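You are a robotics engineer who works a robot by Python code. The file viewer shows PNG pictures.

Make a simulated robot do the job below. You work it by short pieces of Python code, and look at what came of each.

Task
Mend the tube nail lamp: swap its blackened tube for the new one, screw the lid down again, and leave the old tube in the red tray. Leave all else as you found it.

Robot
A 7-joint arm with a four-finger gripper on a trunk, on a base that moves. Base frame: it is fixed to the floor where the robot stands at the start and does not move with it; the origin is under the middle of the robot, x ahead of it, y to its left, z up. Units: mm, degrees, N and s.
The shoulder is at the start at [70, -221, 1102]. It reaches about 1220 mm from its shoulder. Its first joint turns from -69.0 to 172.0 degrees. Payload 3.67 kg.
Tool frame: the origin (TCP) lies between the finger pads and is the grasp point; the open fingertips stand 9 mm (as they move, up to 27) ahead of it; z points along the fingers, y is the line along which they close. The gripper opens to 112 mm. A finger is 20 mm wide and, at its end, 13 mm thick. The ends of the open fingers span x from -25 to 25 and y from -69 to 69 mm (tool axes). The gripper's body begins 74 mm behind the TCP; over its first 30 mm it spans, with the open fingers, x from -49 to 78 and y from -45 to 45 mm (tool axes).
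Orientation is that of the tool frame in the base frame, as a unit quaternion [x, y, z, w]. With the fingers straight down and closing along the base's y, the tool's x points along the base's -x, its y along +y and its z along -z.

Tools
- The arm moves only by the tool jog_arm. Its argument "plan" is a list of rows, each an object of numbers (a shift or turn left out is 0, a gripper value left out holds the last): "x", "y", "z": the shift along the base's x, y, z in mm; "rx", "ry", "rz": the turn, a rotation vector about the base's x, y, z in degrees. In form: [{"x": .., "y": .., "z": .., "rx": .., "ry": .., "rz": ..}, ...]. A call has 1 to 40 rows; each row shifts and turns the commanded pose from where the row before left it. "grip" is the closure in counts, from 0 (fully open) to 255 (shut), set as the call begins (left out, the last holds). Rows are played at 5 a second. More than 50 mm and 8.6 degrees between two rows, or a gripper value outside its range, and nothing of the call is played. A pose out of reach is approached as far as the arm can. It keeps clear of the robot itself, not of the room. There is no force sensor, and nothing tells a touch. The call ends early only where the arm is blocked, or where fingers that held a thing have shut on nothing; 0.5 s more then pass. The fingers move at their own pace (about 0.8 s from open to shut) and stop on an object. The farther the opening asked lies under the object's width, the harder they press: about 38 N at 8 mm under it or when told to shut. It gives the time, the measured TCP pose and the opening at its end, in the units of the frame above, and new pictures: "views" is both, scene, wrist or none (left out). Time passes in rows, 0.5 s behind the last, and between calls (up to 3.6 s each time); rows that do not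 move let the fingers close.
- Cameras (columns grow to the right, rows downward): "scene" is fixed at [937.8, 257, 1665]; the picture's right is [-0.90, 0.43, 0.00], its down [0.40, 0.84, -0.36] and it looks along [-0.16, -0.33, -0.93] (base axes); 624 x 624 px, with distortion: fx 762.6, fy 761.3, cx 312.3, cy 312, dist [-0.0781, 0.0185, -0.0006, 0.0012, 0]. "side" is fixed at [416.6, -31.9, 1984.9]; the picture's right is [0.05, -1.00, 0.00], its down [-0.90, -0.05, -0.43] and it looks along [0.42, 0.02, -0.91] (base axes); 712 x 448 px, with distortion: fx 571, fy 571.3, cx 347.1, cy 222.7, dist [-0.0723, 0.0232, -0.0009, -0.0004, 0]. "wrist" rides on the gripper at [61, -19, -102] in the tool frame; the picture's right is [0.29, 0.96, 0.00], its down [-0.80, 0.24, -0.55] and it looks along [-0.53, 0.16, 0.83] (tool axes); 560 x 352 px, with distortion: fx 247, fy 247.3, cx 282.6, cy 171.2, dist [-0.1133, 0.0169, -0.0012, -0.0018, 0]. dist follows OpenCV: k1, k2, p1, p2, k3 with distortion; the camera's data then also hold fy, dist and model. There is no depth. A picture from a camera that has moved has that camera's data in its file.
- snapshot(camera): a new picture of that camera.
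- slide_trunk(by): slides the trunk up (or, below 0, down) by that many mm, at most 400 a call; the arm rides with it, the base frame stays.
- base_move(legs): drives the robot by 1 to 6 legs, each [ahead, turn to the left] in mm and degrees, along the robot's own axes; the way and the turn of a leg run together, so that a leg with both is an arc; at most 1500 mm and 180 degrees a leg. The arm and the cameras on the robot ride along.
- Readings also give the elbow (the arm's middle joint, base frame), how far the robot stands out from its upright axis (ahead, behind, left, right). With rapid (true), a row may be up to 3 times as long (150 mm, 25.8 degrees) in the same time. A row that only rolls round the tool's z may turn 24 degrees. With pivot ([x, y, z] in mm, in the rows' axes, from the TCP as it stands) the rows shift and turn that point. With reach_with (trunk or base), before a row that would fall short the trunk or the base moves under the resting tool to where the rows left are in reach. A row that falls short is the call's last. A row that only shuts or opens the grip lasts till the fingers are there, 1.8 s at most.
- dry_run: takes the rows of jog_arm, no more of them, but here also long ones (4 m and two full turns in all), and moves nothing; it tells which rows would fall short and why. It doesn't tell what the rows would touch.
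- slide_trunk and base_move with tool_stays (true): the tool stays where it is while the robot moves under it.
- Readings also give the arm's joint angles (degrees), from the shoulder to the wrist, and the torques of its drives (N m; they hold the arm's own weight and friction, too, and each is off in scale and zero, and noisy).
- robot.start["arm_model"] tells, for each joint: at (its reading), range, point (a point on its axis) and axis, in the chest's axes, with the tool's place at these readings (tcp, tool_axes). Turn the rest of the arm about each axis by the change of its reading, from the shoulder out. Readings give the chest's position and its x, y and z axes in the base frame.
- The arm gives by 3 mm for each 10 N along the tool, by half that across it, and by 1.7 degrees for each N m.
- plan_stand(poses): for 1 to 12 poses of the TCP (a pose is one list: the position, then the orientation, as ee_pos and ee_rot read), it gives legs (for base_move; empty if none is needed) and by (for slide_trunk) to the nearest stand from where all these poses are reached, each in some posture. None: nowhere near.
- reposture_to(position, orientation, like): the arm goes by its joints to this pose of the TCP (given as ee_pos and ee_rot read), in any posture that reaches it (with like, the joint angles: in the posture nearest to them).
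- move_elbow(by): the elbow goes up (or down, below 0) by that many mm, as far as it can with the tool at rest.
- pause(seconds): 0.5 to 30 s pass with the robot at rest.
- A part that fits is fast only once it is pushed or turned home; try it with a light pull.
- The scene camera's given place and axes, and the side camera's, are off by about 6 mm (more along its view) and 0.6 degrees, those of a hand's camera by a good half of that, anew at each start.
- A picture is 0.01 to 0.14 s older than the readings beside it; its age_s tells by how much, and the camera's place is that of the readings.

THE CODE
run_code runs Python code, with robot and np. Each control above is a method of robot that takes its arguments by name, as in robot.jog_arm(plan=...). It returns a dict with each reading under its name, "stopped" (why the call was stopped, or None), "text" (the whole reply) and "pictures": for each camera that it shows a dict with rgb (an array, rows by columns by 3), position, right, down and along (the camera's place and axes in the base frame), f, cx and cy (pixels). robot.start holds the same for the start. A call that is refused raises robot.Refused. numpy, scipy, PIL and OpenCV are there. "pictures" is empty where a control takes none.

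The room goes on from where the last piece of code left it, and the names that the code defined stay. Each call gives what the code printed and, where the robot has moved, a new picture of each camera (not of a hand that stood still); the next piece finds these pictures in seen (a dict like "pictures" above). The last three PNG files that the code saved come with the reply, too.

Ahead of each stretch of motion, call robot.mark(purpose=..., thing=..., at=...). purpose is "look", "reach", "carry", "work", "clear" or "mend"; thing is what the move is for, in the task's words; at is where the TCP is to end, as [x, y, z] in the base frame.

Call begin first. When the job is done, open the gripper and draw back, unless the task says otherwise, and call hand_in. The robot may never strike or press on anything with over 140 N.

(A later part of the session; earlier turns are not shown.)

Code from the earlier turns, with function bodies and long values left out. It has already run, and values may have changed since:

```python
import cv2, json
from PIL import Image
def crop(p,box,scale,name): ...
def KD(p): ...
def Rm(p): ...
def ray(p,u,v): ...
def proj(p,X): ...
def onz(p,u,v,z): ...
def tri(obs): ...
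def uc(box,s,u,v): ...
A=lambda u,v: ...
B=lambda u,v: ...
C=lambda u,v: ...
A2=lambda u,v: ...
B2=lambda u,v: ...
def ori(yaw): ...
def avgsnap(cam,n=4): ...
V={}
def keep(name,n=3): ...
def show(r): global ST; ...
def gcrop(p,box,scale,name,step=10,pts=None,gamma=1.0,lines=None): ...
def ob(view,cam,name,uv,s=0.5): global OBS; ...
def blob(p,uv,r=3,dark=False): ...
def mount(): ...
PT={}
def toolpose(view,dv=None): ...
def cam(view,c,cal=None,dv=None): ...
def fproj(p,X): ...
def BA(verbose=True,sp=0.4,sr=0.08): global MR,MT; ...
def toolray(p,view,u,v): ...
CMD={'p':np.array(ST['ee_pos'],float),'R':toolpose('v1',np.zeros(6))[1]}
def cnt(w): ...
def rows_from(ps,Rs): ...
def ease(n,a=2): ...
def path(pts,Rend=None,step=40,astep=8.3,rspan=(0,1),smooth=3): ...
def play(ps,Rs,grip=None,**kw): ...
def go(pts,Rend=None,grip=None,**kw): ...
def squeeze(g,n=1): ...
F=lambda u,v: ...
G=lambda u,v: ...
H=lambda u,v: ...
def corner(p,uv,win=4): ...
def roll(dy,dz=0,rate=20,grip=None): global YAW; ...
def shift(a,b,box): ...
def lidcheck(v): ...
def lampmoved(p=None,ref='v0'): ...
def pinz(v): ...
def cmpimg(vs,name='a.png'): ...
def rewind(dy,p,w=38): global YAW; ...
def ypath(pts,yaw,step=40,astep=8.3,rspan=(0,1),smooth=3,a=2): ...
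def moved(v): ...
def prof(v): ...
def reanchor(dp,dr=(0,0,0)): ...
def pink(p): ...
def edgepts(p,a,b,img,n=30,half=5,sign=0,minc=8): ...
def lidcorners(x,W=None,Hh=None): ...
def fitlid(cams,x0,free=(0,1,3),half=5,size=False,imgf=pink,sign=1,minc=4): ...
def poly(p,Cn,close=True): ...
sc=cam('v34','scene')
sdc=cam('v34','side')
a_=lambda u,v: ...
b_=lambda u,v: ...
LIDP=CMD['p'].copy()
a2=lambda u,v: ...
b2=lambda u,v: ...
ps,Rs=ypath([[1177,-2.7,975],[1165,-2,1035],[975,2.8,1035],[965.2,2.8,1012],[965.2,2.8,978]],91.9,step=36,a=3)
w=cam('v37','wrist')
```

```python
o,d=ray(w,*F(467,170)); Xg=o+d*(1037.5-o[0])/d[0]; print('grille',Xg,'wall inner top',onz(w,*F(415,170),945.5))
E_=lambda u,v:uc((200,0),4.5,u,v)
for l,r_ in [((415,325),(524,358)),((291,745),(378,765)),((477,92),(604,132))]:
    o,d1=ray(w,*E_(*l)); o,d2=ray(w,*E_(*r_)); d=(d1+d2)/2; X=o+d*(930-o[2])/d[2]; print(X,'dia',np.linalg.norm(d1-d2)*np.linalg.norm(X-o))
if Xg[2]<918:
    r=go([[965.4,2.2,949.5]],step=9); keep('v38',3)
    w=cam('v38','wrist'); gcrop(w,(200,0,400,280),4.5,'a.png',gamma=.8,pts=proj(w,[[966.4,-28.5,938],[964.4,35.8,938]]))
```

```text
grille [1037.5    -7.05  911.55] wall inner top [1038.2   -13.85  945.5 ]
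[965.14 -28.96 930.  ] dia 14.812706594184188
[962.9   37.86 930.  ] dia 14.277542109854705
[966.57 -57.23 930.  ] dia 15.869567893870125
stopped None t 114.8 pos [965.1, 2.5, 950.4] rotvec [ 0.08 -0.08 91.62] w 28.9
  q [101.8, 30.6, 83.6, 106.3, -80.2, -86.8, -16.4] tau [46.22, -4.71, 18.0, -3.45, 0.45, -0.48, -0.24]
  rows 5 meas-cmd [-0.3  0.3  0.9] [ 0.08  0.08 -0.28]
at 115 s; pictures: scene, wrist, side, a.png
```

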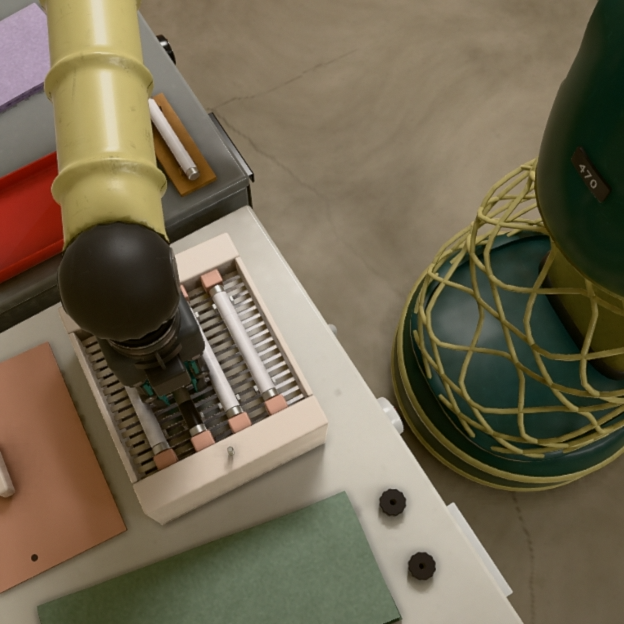

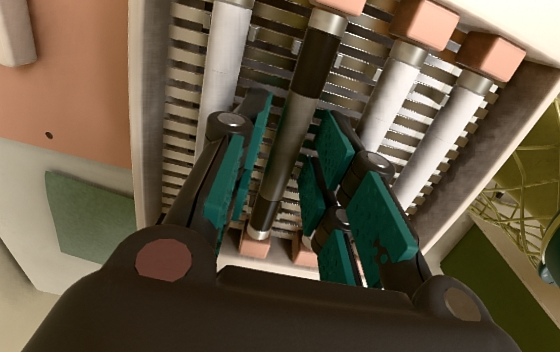

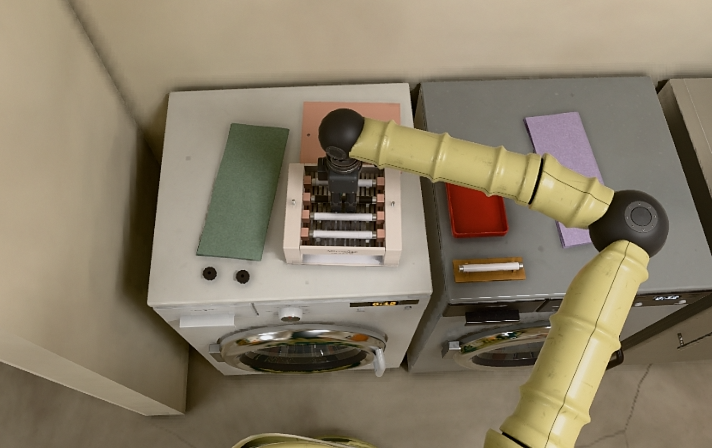

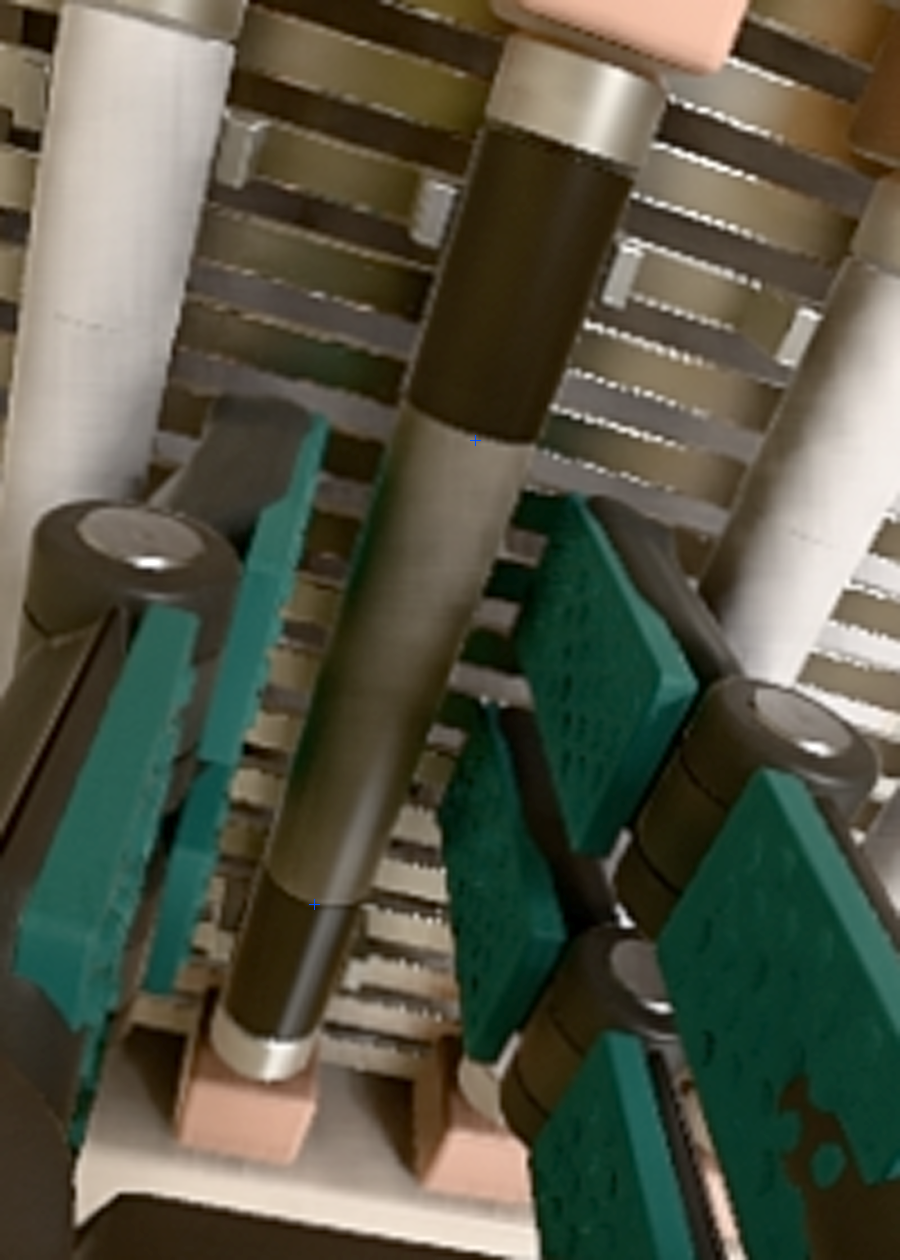

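```python
r=squeeze(cnt(10)); keep('v39',5); TUBEG=CMD['p'].copy()
def gshift(a,b,box,mode=cv2.MOTION_TRANSLATION):
    x0,y0,x1,y1=box
    def pre(p):
        g=np.log(p['rgb'].astype(np.float32).mean(2)+10); g=g-cv2.GaussianBlur(g,(0,0),3); return np.ascontiguousarray(g[y0:y1,x0:x1])
    M=np.eye(2,3,dtype=np.float32)
    try: cc,M=cv2.findTransformECC(pre(a),pre(b),M,mode,(3,100,1e-6),None,3); return M[:,2].round(2),round(cc,2)
    except Exception as e: return None
def bodycheck(v,ref='v36'):
    print('body',[gshift(V[ref]['scene'],V[v]['scene'],b) for b in [(255,385,300,420),(195,262,240,300),(145,440,190,475),(220,440,242,462)]])
bodycheck('v39')
if 11.5<r['gripper_width']<17:
    robot.mark(purpose='work',thing="blackened tube",at=list(TUBEG+[0,0,35]))
    r=go([TUBEG+[0,0,8]],step=2.2); keep('v40',3); bodycheck('v40')
    Image.fromarray(np.hstack([gcrop(V[v]['wrist'],(220,0,380,280),4,None,gamma=.8) for v in('v39','v40')])).save('a.png')
```

```text
stopped None t 116.3 pos [965.5, 2.2, 950.3] rotvec [ 0.16 -0.33 91.78] w 15.7
  q [101.8, 30.6, 83.6, 106.3, -80.2, -86.8, -16.6] tau [46.87, -3.89, 18.66, -4.35, 0.14, -0.86, -0.22]
  rows 1 meas-cmd [0.1 0.  0.8] [ 0.32  0.17 -0.12]
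body [(array([-0.01,  0.19], dtype=float32), 0.98), (array([0.06, 0.09], dtype=float32), 0.99), (array([-0.05, -0.1 ], dtype=float32), 0.83), (array([-0.19,  0.25], dtype=float32), 0.99)]
stopped None t 118.4 pos [964.9, 1.8, 958.0] rotvec [ 0.24 -0.08 91.62] w 15.7
  q [102.4, 30.5, 83.7, 106.1, -79.6, -87.0, -16.6] tau [45.48, -5.89, 17.17, -3.7, 0.53, -0.43, -0.27]
  rows 6 meas-cmd [-0.5 -0.4  0.5] [ 0.08  0.24 -0.28]
body [(array([-0.02,  0.2 ], dtype=float32), 0.97), (array([0.08, 0.09], dtype=float32), 0.99), (array([-0.08, -0.09], dtype=float32), 0.83), (array([-0.22,  0.27], dtype=float32), 0.99)]
at 118 s; pictures: scene, wrist, side, a.png
```

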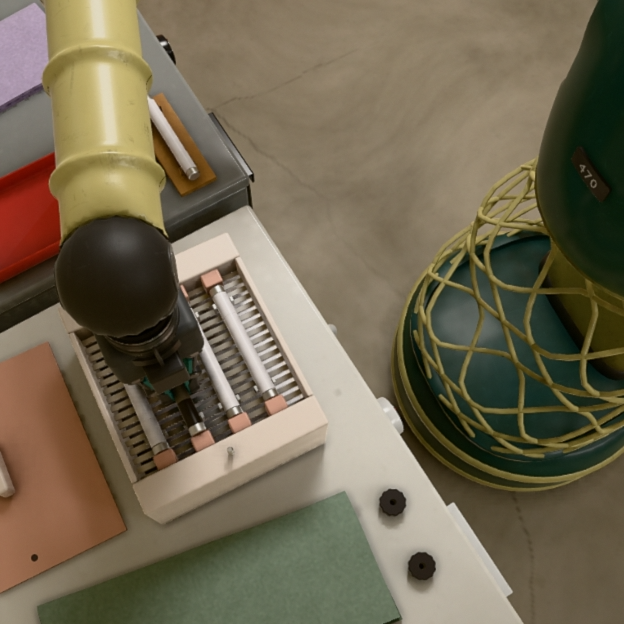

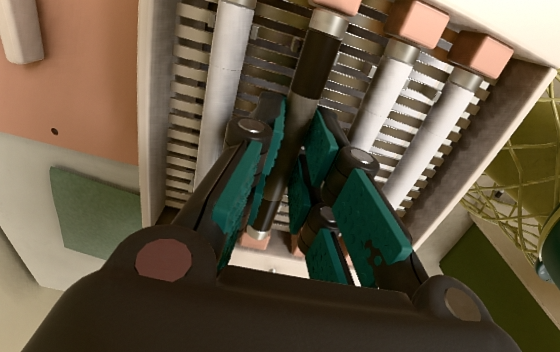

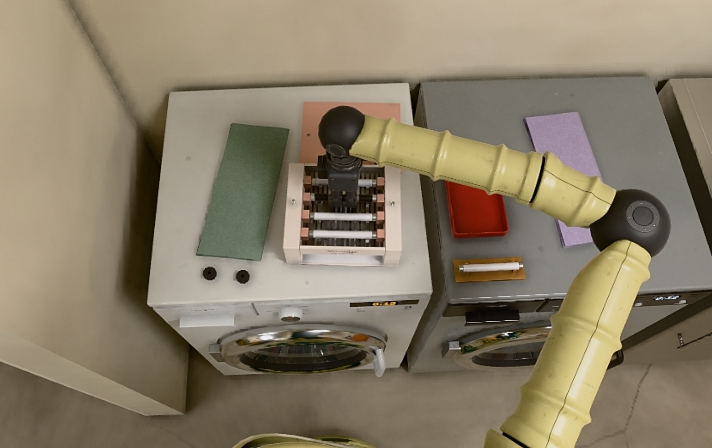

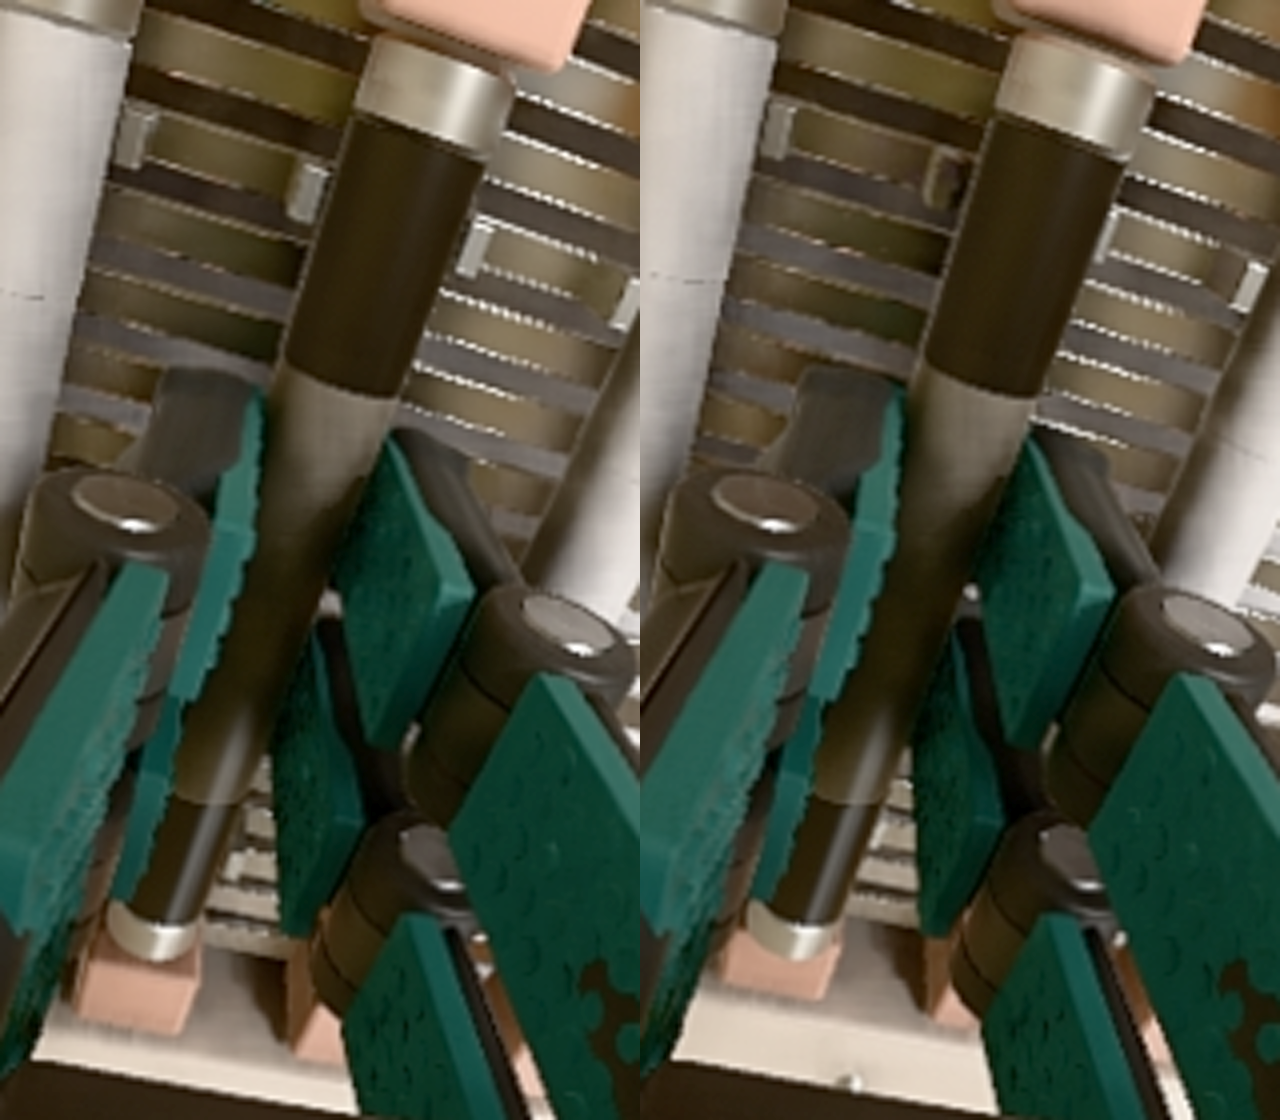

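```python
robot.mark(purpose='carry',thing="blackened tube",at=[1026,-283,881])
r=go([TUBEG+[0,0,25]],step=8); keep('v41',4); bodycheck('v41')
sc=cam('v0','scene'); sdc=cam('v0','side'); w1c=cam('v1','wrist'); w2c=cam('v2','wrist')
print(tri([(sc,136,205),(sdc,)+B(735,418)[1:],(w1c,)+F(370,93)]),tri([(sc,98,135),(sdc,)+B(950,408)[1:],(w1c,)+F(163,69)]),tri([(sdc,)+B(697,101)[1:],(w2c,)+F(1190,293)]),tri([(sdc,)+B(897,97)[1:],(w2c,)+F(1220,463)]))
gcrop(V['v41']['wrist'],(220,0,380,280),4,'a.png',gamma=.8)
```

```text
stopped None t 119.6 pos [965.7, 0.5, 974.9] rotvec [ 0.16 -0.16 91.78] w 15.7
  q [103.0, 30.7, 84.5, 105.8, -78.7, -88.1, -17.0] tau [45.04, -5.62, 17.94, -3.72, 0.43, -0.62, -0.27]
  rows 4 meas-cmd [ 0.3 -1.7  0.4] [ 0.16  0.16 -0.12]
body [(array([-0.02,  0.22], dtype=float32), 0.98), (array([0.08, 0.08], dtype=float32), 0.99), (array([-0.04, -0.02], dtype=float32), 0.8), (array([-0.21,  0.26], dtype=float32), 0.99)]
(array([ 926.8, -236.7,  866.9]), [1.5, 0.4, 1.5]) (array([ 937.5, -351.8,  870.5]), [1.5, 0.6, 1.4]) (array([1119.4, -218. ,  878.1]), [0.4, 0.4]) (array([1133. , -334.7,  872.1]), [0.8, 0.8])
at 120 s; pictures: scene, wrist, side, a.png
```

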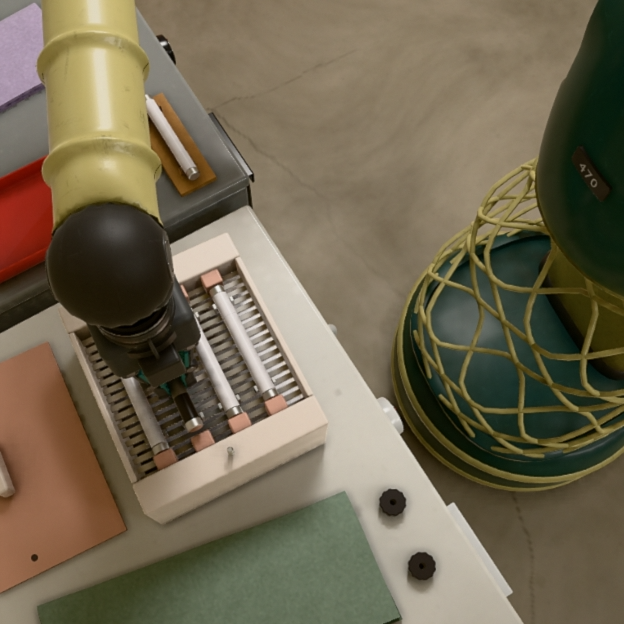

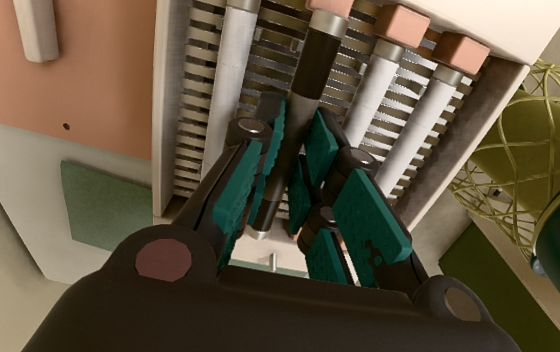

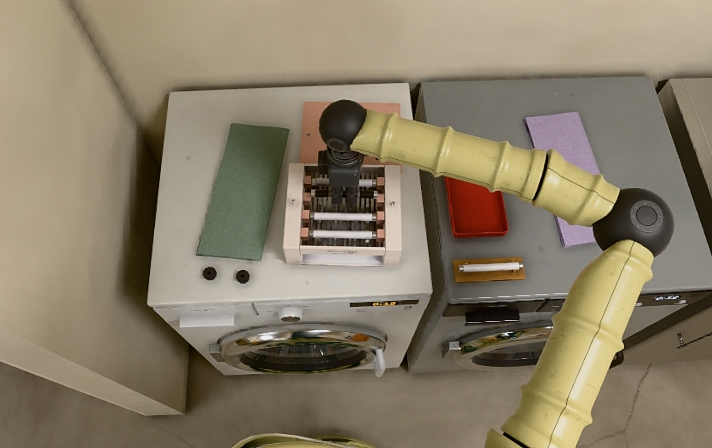

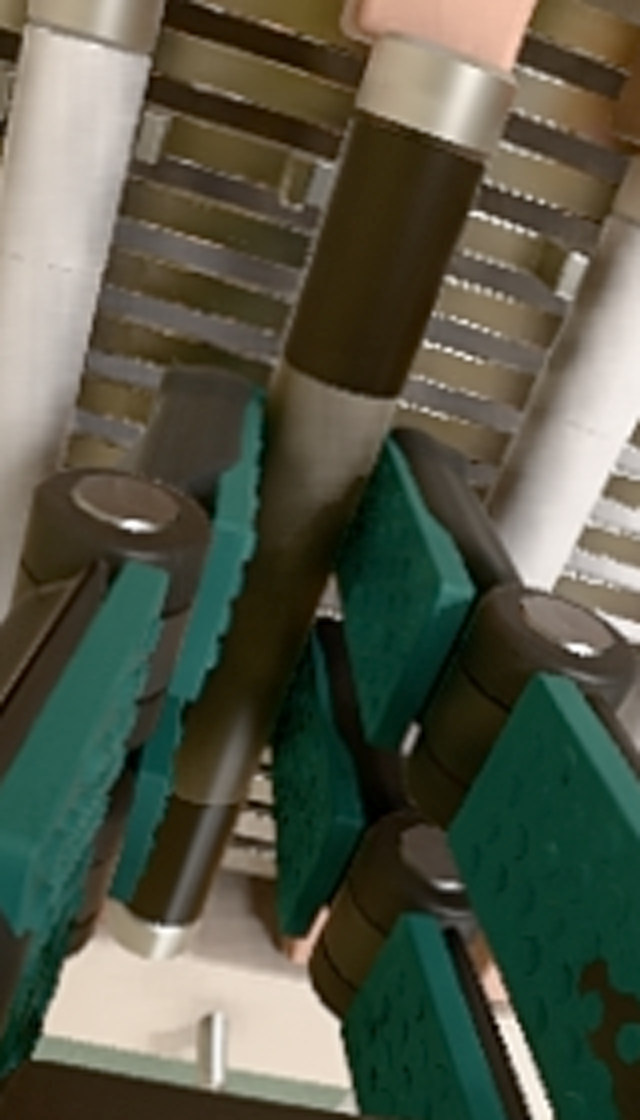

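```python
ps,Rs=ypath([[965.4,2.2,1015],[968,-15,1045],[1020,-255,1040],[1027,-285,990],[1027,-285,893]],5,step=38,rspan=(.12,.85),a=3)
print(np.array(ps).round()); d=robot.dry_run(plan=rows_from(ps,Rs)+[dict(z=-15)])['text']; print(d)
if d.startswith('every'):
    r=play(ps,Rs); YAW=5; keep('v42',5); print(r['elbow'])
    gcrop(V['v42']['scene'],(110,285,230,465),6,'a.png',gamma=.7); gcrop(V['v42']['side'],(295,170,395,230),12,'b.png',gamma=.7)
```

```text
[[ 965.    2.  984.]
 [ 965.    2. 1002.]
 [ 967.   -5. 1028.]
 [ 972.  -33. 1040.]
 [ 979.  -64. 1042.]
 [ 985.  -95. 1043.]
 [ 992. -126. 1043.]
 [ 999. -157. 1042.]
 [1006. -188. 1040.]
 [1012. -219. 1036.]
 [1019. -250. 1029.]
 [1024. -273. 1010.]
 [1026. -282.  979.]
 [1027. -285.  948.]
 [1027. -285.  920.]
 [1027. -285.  902.]
 [1027. -285.  893.]]
every row is in reach
stopped None t 123.5 pos [1027.7, -285.0, 894.3] rotvec [0.01 0.23 4.7 ] w 15.7
  q [102.7, 53.5, 74.7, 102.9, -83.6, -83.6, 43.4] tau [39.95, -9.15, 17.94, -0.76, 0.43, -0.62, -0.39]
  rows 17 meas-cmd [0.7 0.  1.3] [-0.01  0.23 -0.3 ]
[679.9, -618.4, 1165.8]
at 123 s; pictures: scene, wrist, side, a.png, b.png
```

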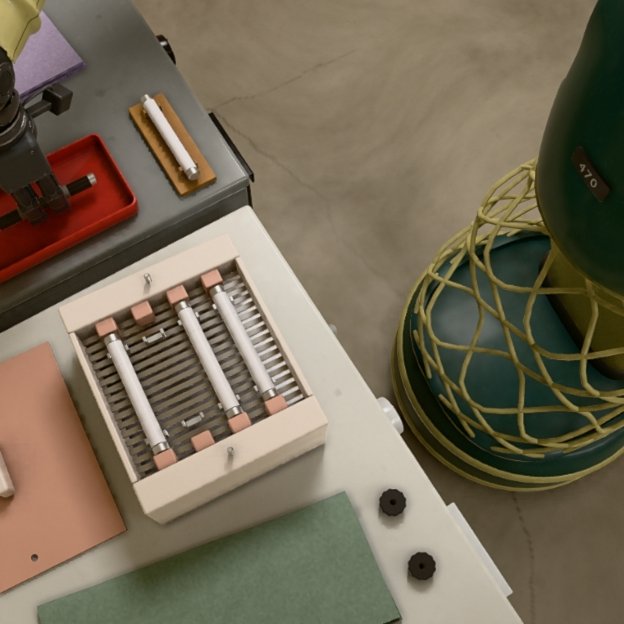

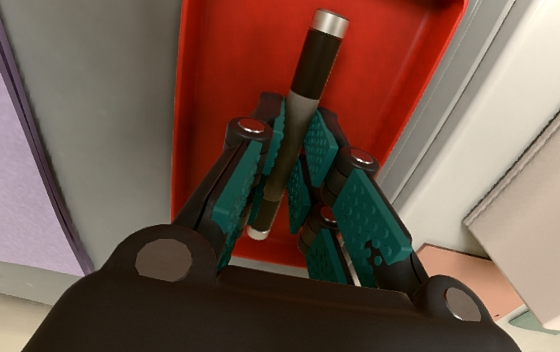

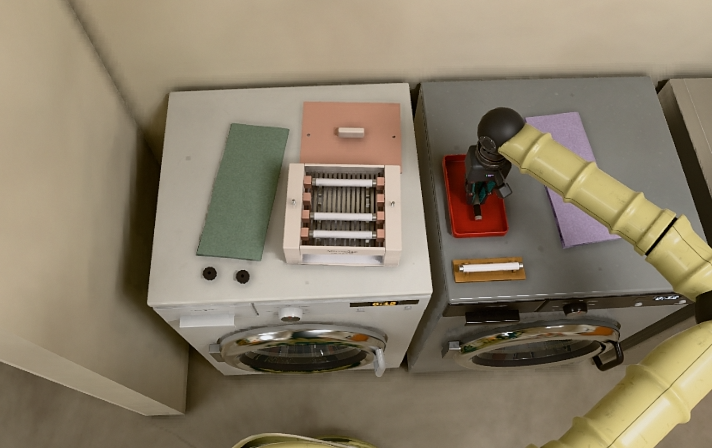

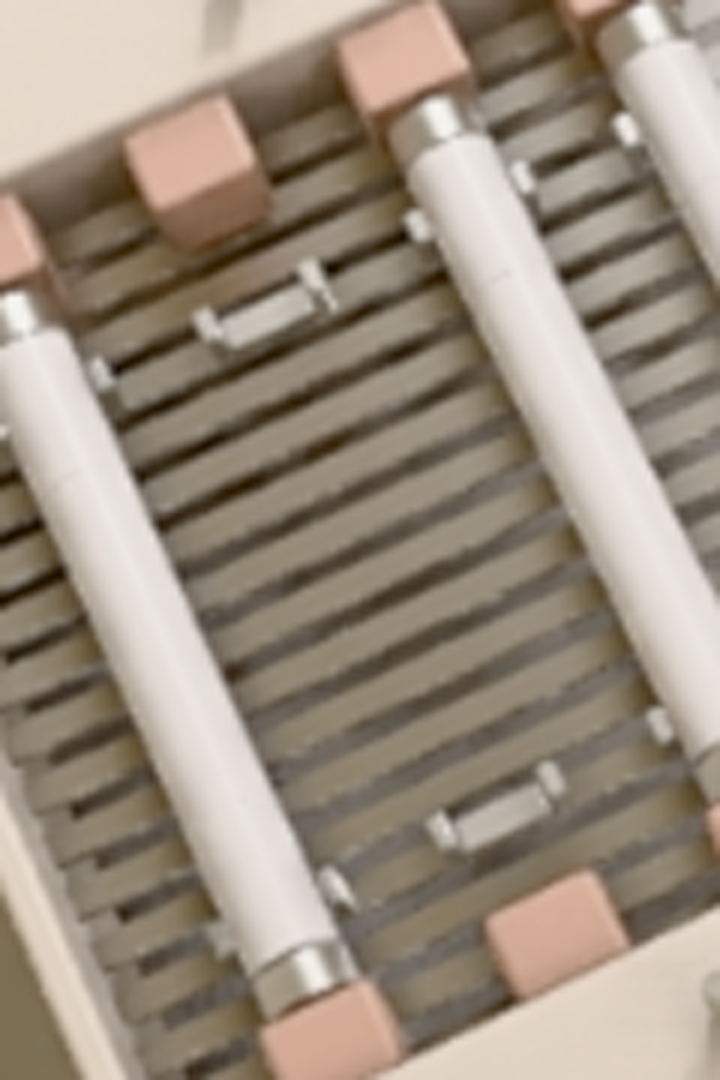

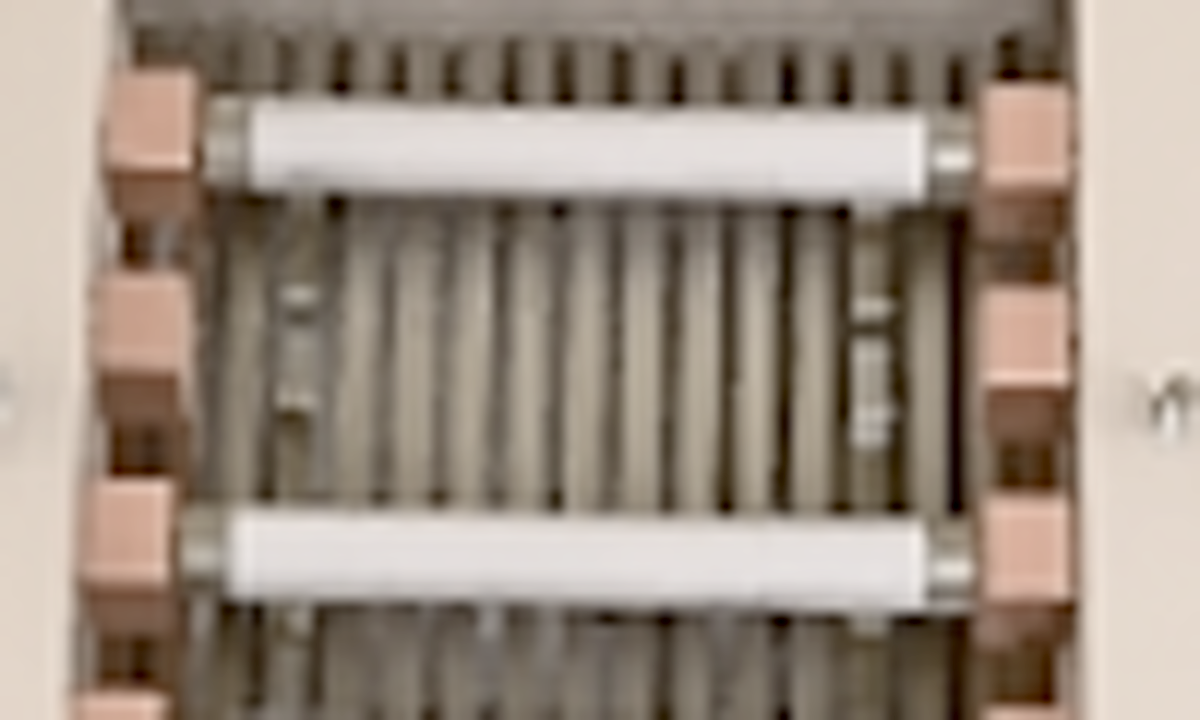

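```python
r=go([[1027,-285,879.8]],step=4.5); keep('v43',2)
sc=cam('v42','scene'); sdc=cam('v42','side')
gcrop(sc,(130,80,215,195),10,'a.png'); gcrop(sdc,(450,250,535,285),14,'b.png'); gcrop(V['v43']['wrist'],(160,0,480,280),3,'c.png',gamma=.7)
```

```text
stopped None t 124.5 pos [1026.1, -283.9, 880.1] rotvec [0.   0.11 4.7 ] w 15.7
  q [102.1, 53.6, 74.0, 103.1, -84.3, -82.4, 43.5] tau [40.78, -8.38, 17.72, -1.61, 0.4, -0.63, -0.2]
  rows 4 meas-cmd [-0.9  1.1  0.3] [-0.    0.11 -0.3 ]
at 125 s; pictures: scene, wrist, side, a.png, b.png, c.png
```

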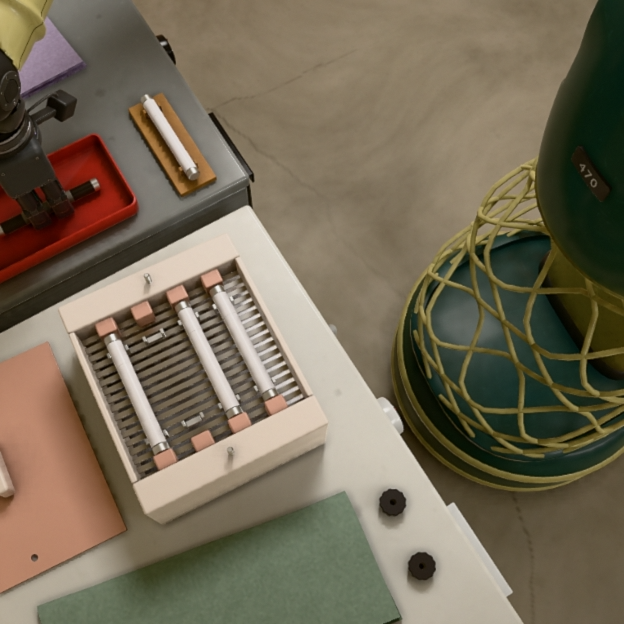

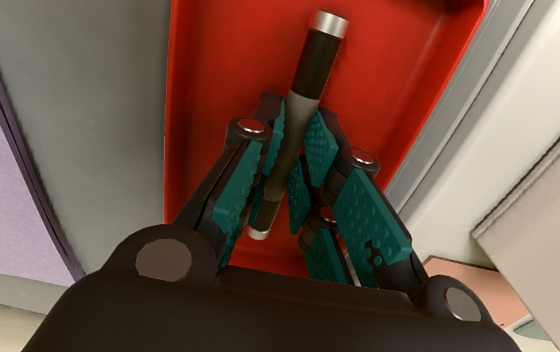

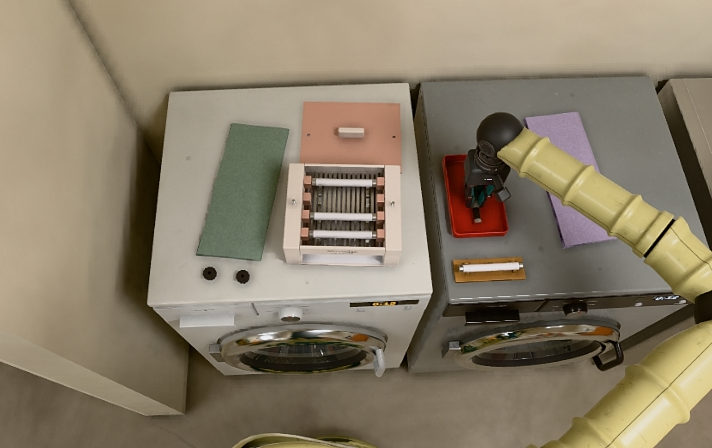

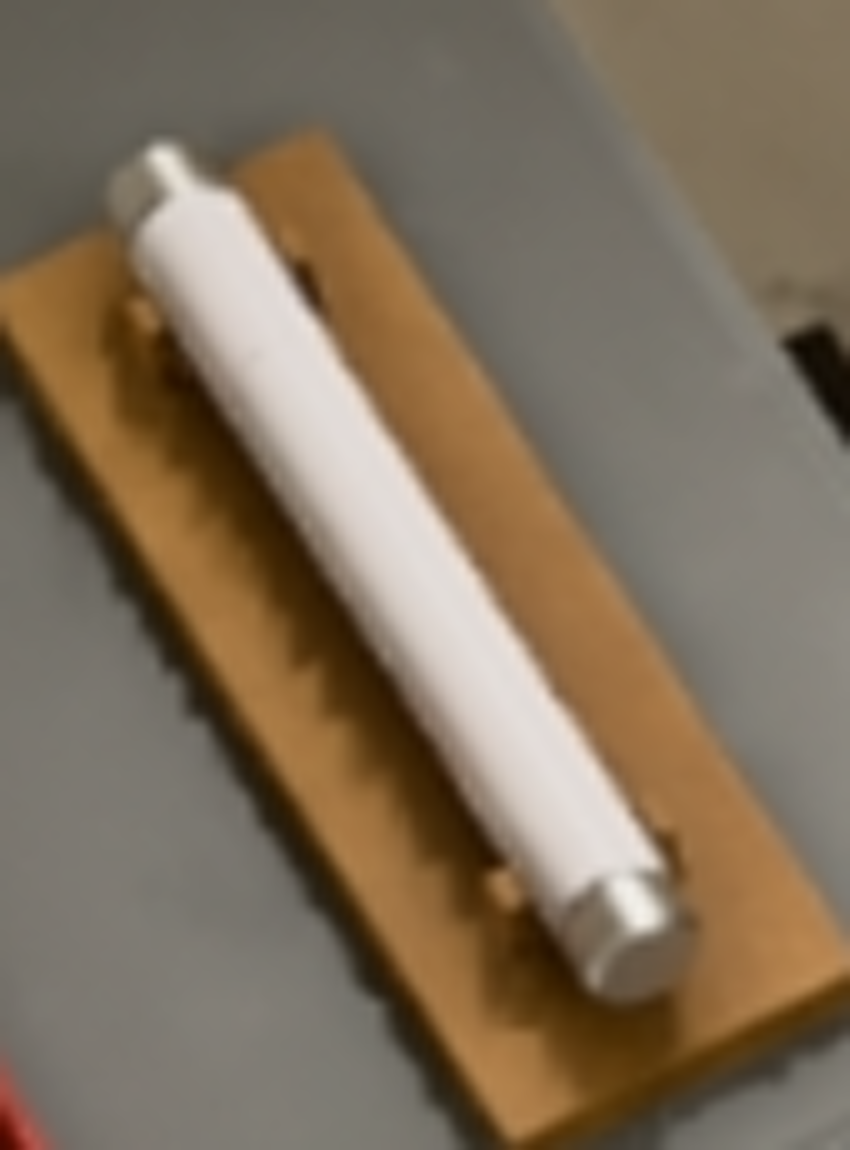

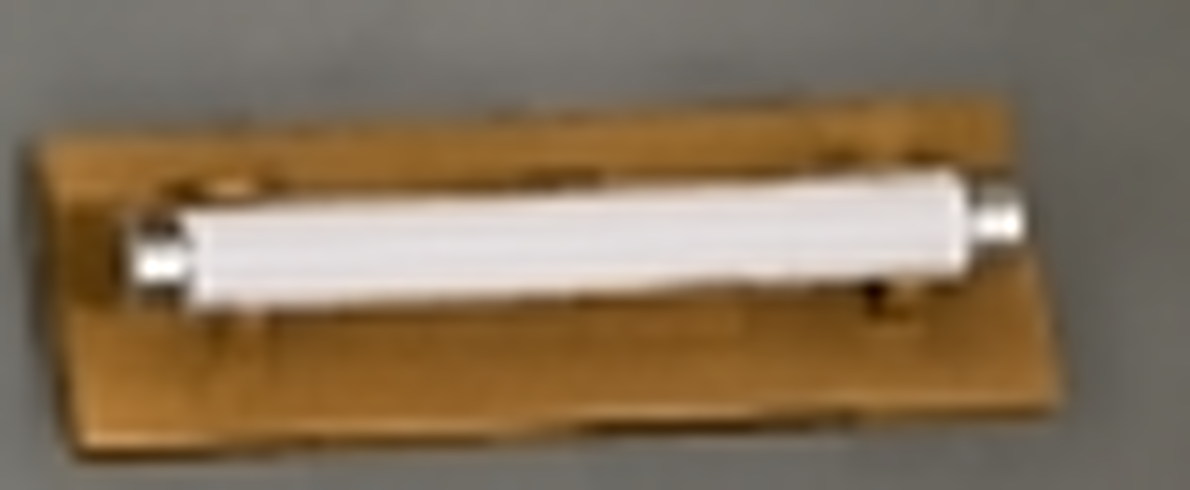

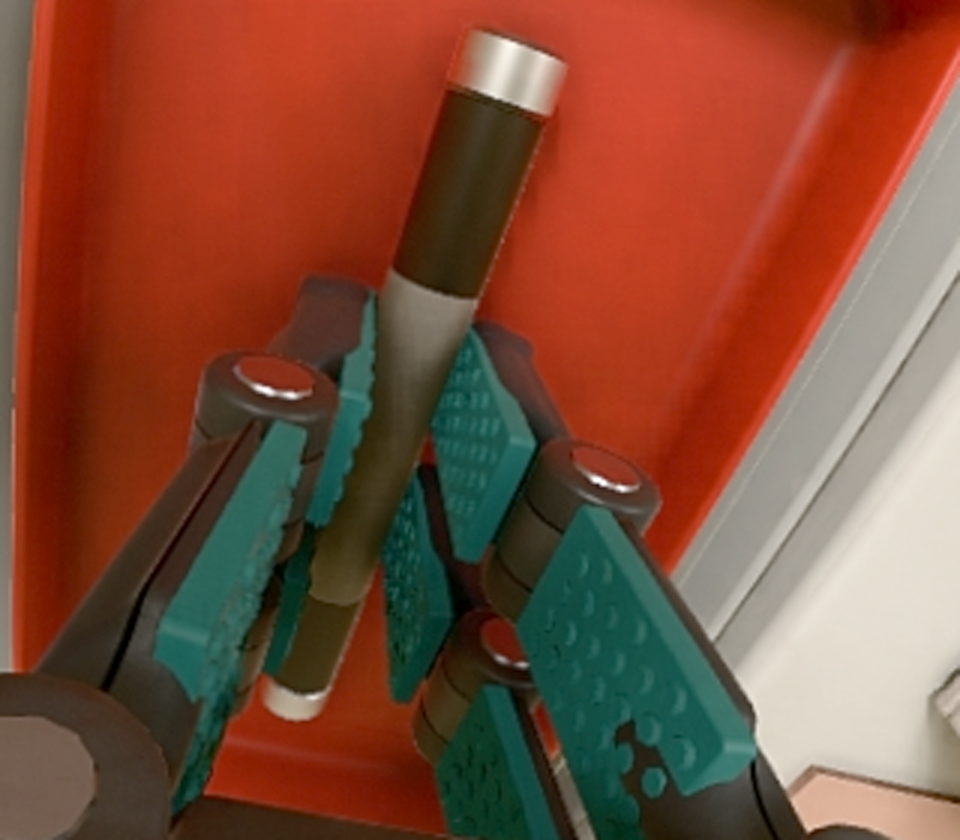

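```python
a3=lambda u,v:(sc,)+uc((130,80),10,u,v); b3=lambda u,v:(sdc,)+uc((450,250),14,u,v)
eL=tri([a3(645,962),b3(128,264),(cam('v2','wrist'),)+H(296,888),(cam('v3','wrist'),)+uc((200,60),5,340,884)]); print(eL)
gR=tri([a3(188,235),b3(958,222)]); gL=tri([a3(615,912),b3(186,260)]); print(gR,gL)
bc=np.mean([PT[n] for n in('bBL','bBR','bFL','bFR')],0); dirb=(PT['bBL']+PT['bFL']-PT['bBR']-PT['bFR']); print(bc,np.degrees(np.arctan2(dirb[1],dirb[0])))
NT=(gR[0]+gL[0])/2; dd=gL[0]-gR[0]; ny=np.degrees(np.arctan2(dd[1],dd[0])); print(NT,ny)
```

```text
(array([ 848.6, -245.2,  868. ]), [0.7, 0.3, 0.2, 0.3])
(array([ 861.7, -371.3,  867.2]), [0.1, 0.1]) (array([ 849.8, -254.2,  866.4]), [0.3, 0.3])
[ 855.47 -312.22  854.99] 95.80836934926711
[ 855.75 -312.75  866.8 ] 95.8026227997328
at 125 s; pictures: none, as the robot has not moved
```

```python
robot.mark(purpose='clear',thing="blackened tube",at=[1027,-285,880])
r=squeeze(cnt(34)); keep('v44',2)
reanchor([0,0,.5],[0,.1,-.25])
robot.mark(purpose='reach',thing="new tube",at=[855.6,-312.7,887.7])
ps,Rs=ypath([[1027,-285,935],[1010,-288,970],[865,-312,965],[855.6,-312.9,935],[855.6,-312.9,902]],95.8,step=36,rspan=(.17,.9),a=3)
r=play(ps,Rs); YAW=95.8; keep('v45',4)
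w=cam('v45','wrist')
def tubelines(p,c,d,rad=8,half=68,rings=(-68,-59,59,68)):
    c=np.array(c,float); d=np.array(d,float); d/=np.linalg.norm(d)
    e1=np.cross(d,[0,0,1]); e1/=np.linalg.norm(e1); e2=np.cross(e1,d); L=[]
    for s in rings: L.append(proj(p,[c+d*s+rad*(e1*np.cos(a)+e2*np.sin(a)) for a in np.linspace(0,np.pi,16)]))
    v=c-p['position']; n=np.cross(d,v); n/=np.linalg.norm(n)
    for sg in(-1,1): L.append(proj(p,[c+d*s+sg*rad*n for s in np.linspace(-half,half,20)]))
    return L
dv=lambda a:[np.cos(np.radians(a)),np.sin(np.radians(a)),0]
Image.fromarray(np.hstack([gcrop(w,(220,0,380,260),4.5,None,gamma=.9,lines=tubelines(w,[855.6,-312.6,867.5],dv(95.8))),gcrop(cam('v38','wrist'),(220,0,380,260),4.5,None,gamma=.9,lines=tubelines(cam('v38','wrist'),[965.2,2.8,930],dv(91.9)))])).save('a.png')
```

```text
stopped None t 125.1 pos [1026.3, -284.8, 882.1] rotvec [0.   0.11 4.93] w 33.6
  q [102.2, 53.5, 73.9, 103.1, -84.3, -82.4, 43.6] tau [40.53, -7.72, 17.15, -2.29, 0.34, -0.62, -0.38]
  rows 1 meas-cmd [-0.7  0.2  2.3] [-0.    0.11 -0.07]
stopped None t 129.3 pos [855.0, -313.8, 900.3] rotvec [ 0.    0.   95.84] w 33.6
  q [104.0, 69.7, 76.7, 126.9, -86.2, -87.0, -39.0] tau [27.37, -10.8, 15.88, -0.95, 0.5, -0.58, -0.2]
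  rows 18 meas-cmd [-0.6 -0.9 -1.7] [-0.   -0.    0.04]
at 129 s; pictures: scene, wrist, side, a.png
```

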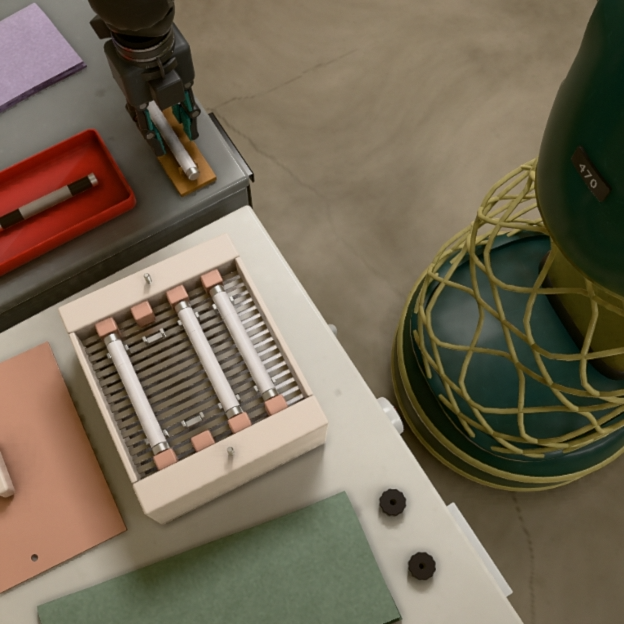

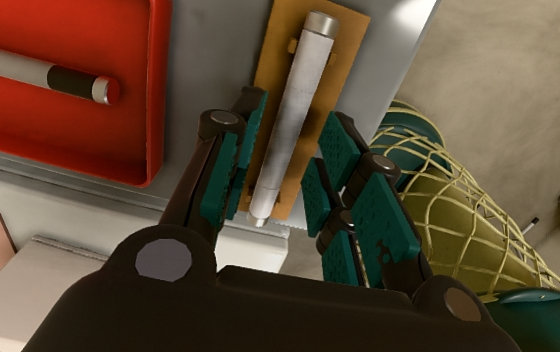

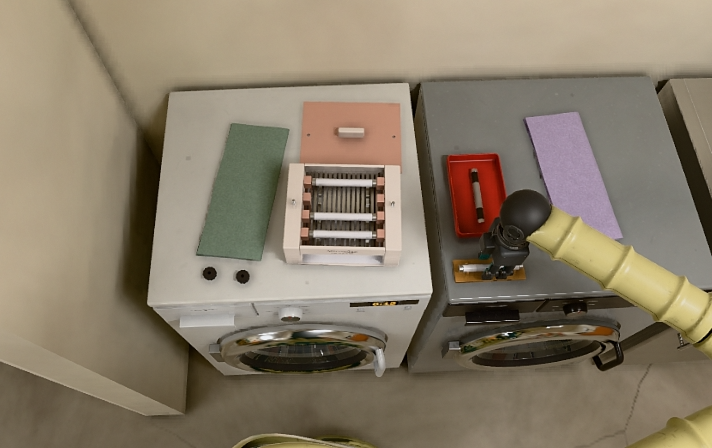

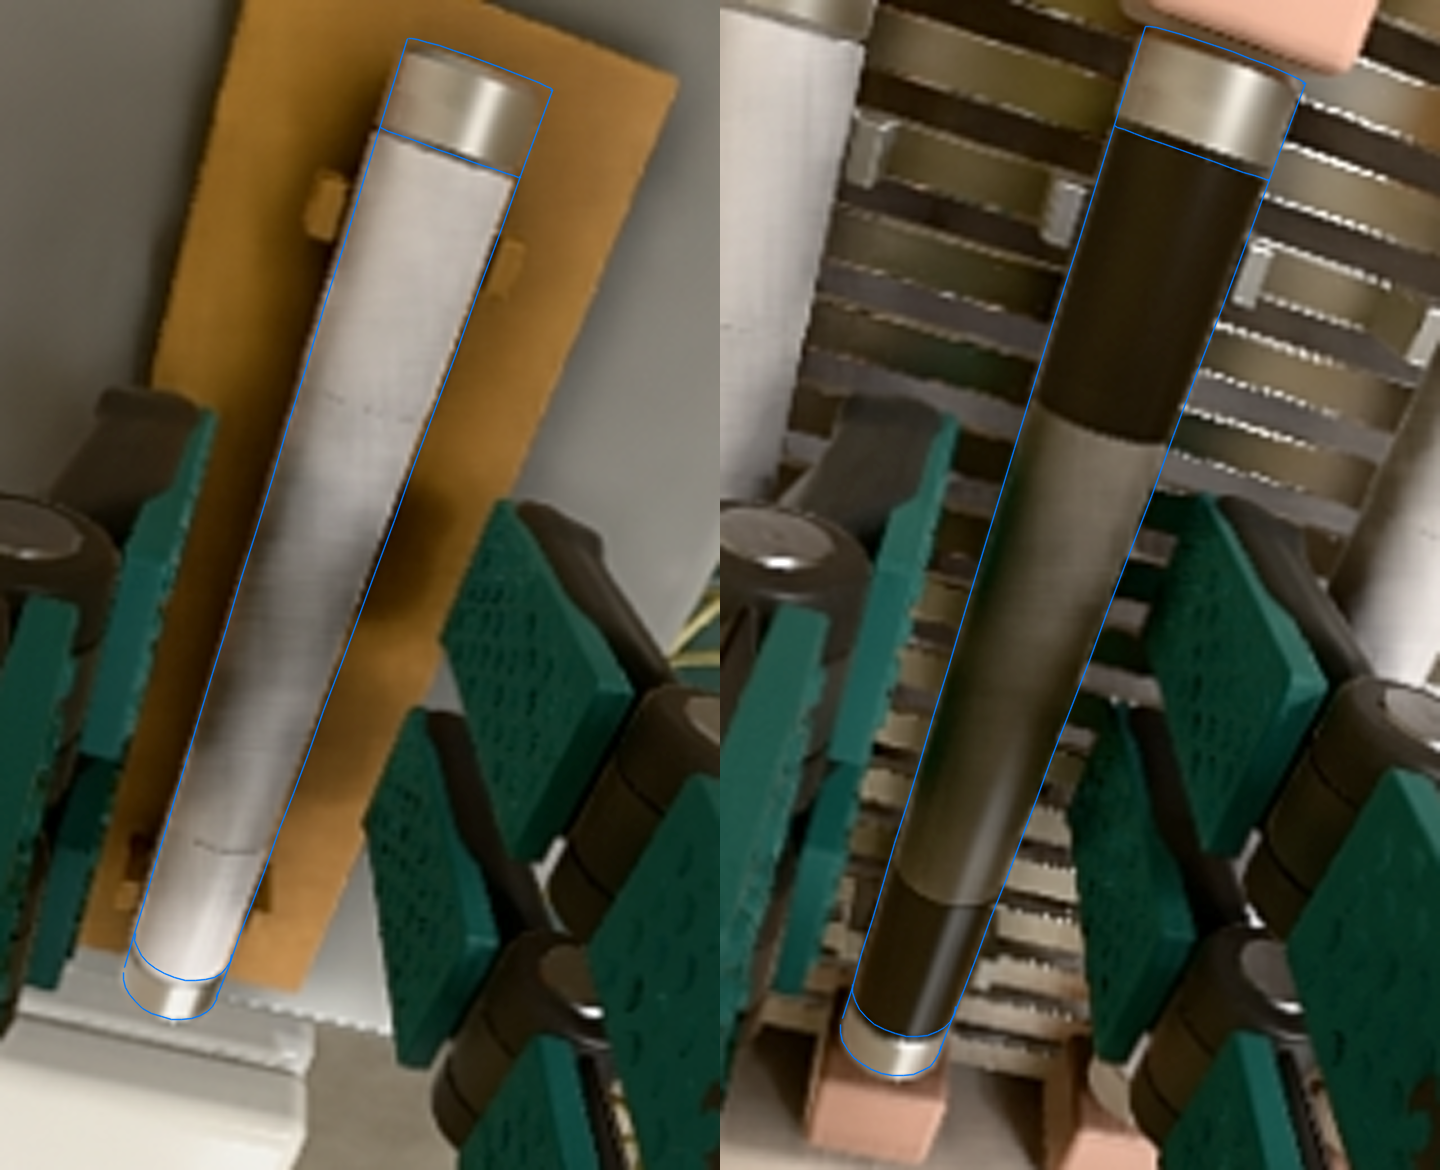

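```python
for v in('v43','v44','v45'): print(v,'tray',shift(V['v0']['scene'],V[v]['scene'],(105,170,150,235)))
r=go([CMD['p']+[0.5,0.9,-12.7]],step=6); keep('v46',2)
r=squeeze(cnt(10)); keep('v47',4)
Image.fromarray(np.hstack([gcrop(V[v]['wrist'],(230,0,370,260),4,None,gamma=.8) for v in('v39','v47')])).save('a.png')
```

```text
v43 tray (array([-0.03, -0.07], dtype=float32), 0.999)
v44 tray (array([-2.94, -5.7 ], dtype=float32), 0.999)
v45 tray (array([-2.4 , -5.91], dtype=float32), 0.981)
stopped None t 130.6 pos [855.3, -310.9, 889.7] rotvec [-0.01 -0.16 95.84] w 33.6
  q [103.4, 69.4, 75.9, 126.9, -87.1, -86.0, -38.7] tau [27.4, -10.52, 15.93, 0.19, 0.54, -0.47, -0.2]
  rows 4 meas-cmd [-0.8  1.1  0.4] [0.16 0.01 0.04]
stopped None t 131.8 pos [855.4, -311.2, 889.3] rotvec [ 0.07 -0.25 95.84] w 15.5
  q [103.4, 69.4, 75.9, 126.9, -87.1, -85.9, -38.8] tau [26.9, -10.57, 16.1, -0.73, 0.37, -0.43, -0.24]
  rows 1 meas-cmd [-0.7  0.8  0. ] [0.24 0.09 0.04]
at 132 s; pictures: scene, wrist, side, a.png
```

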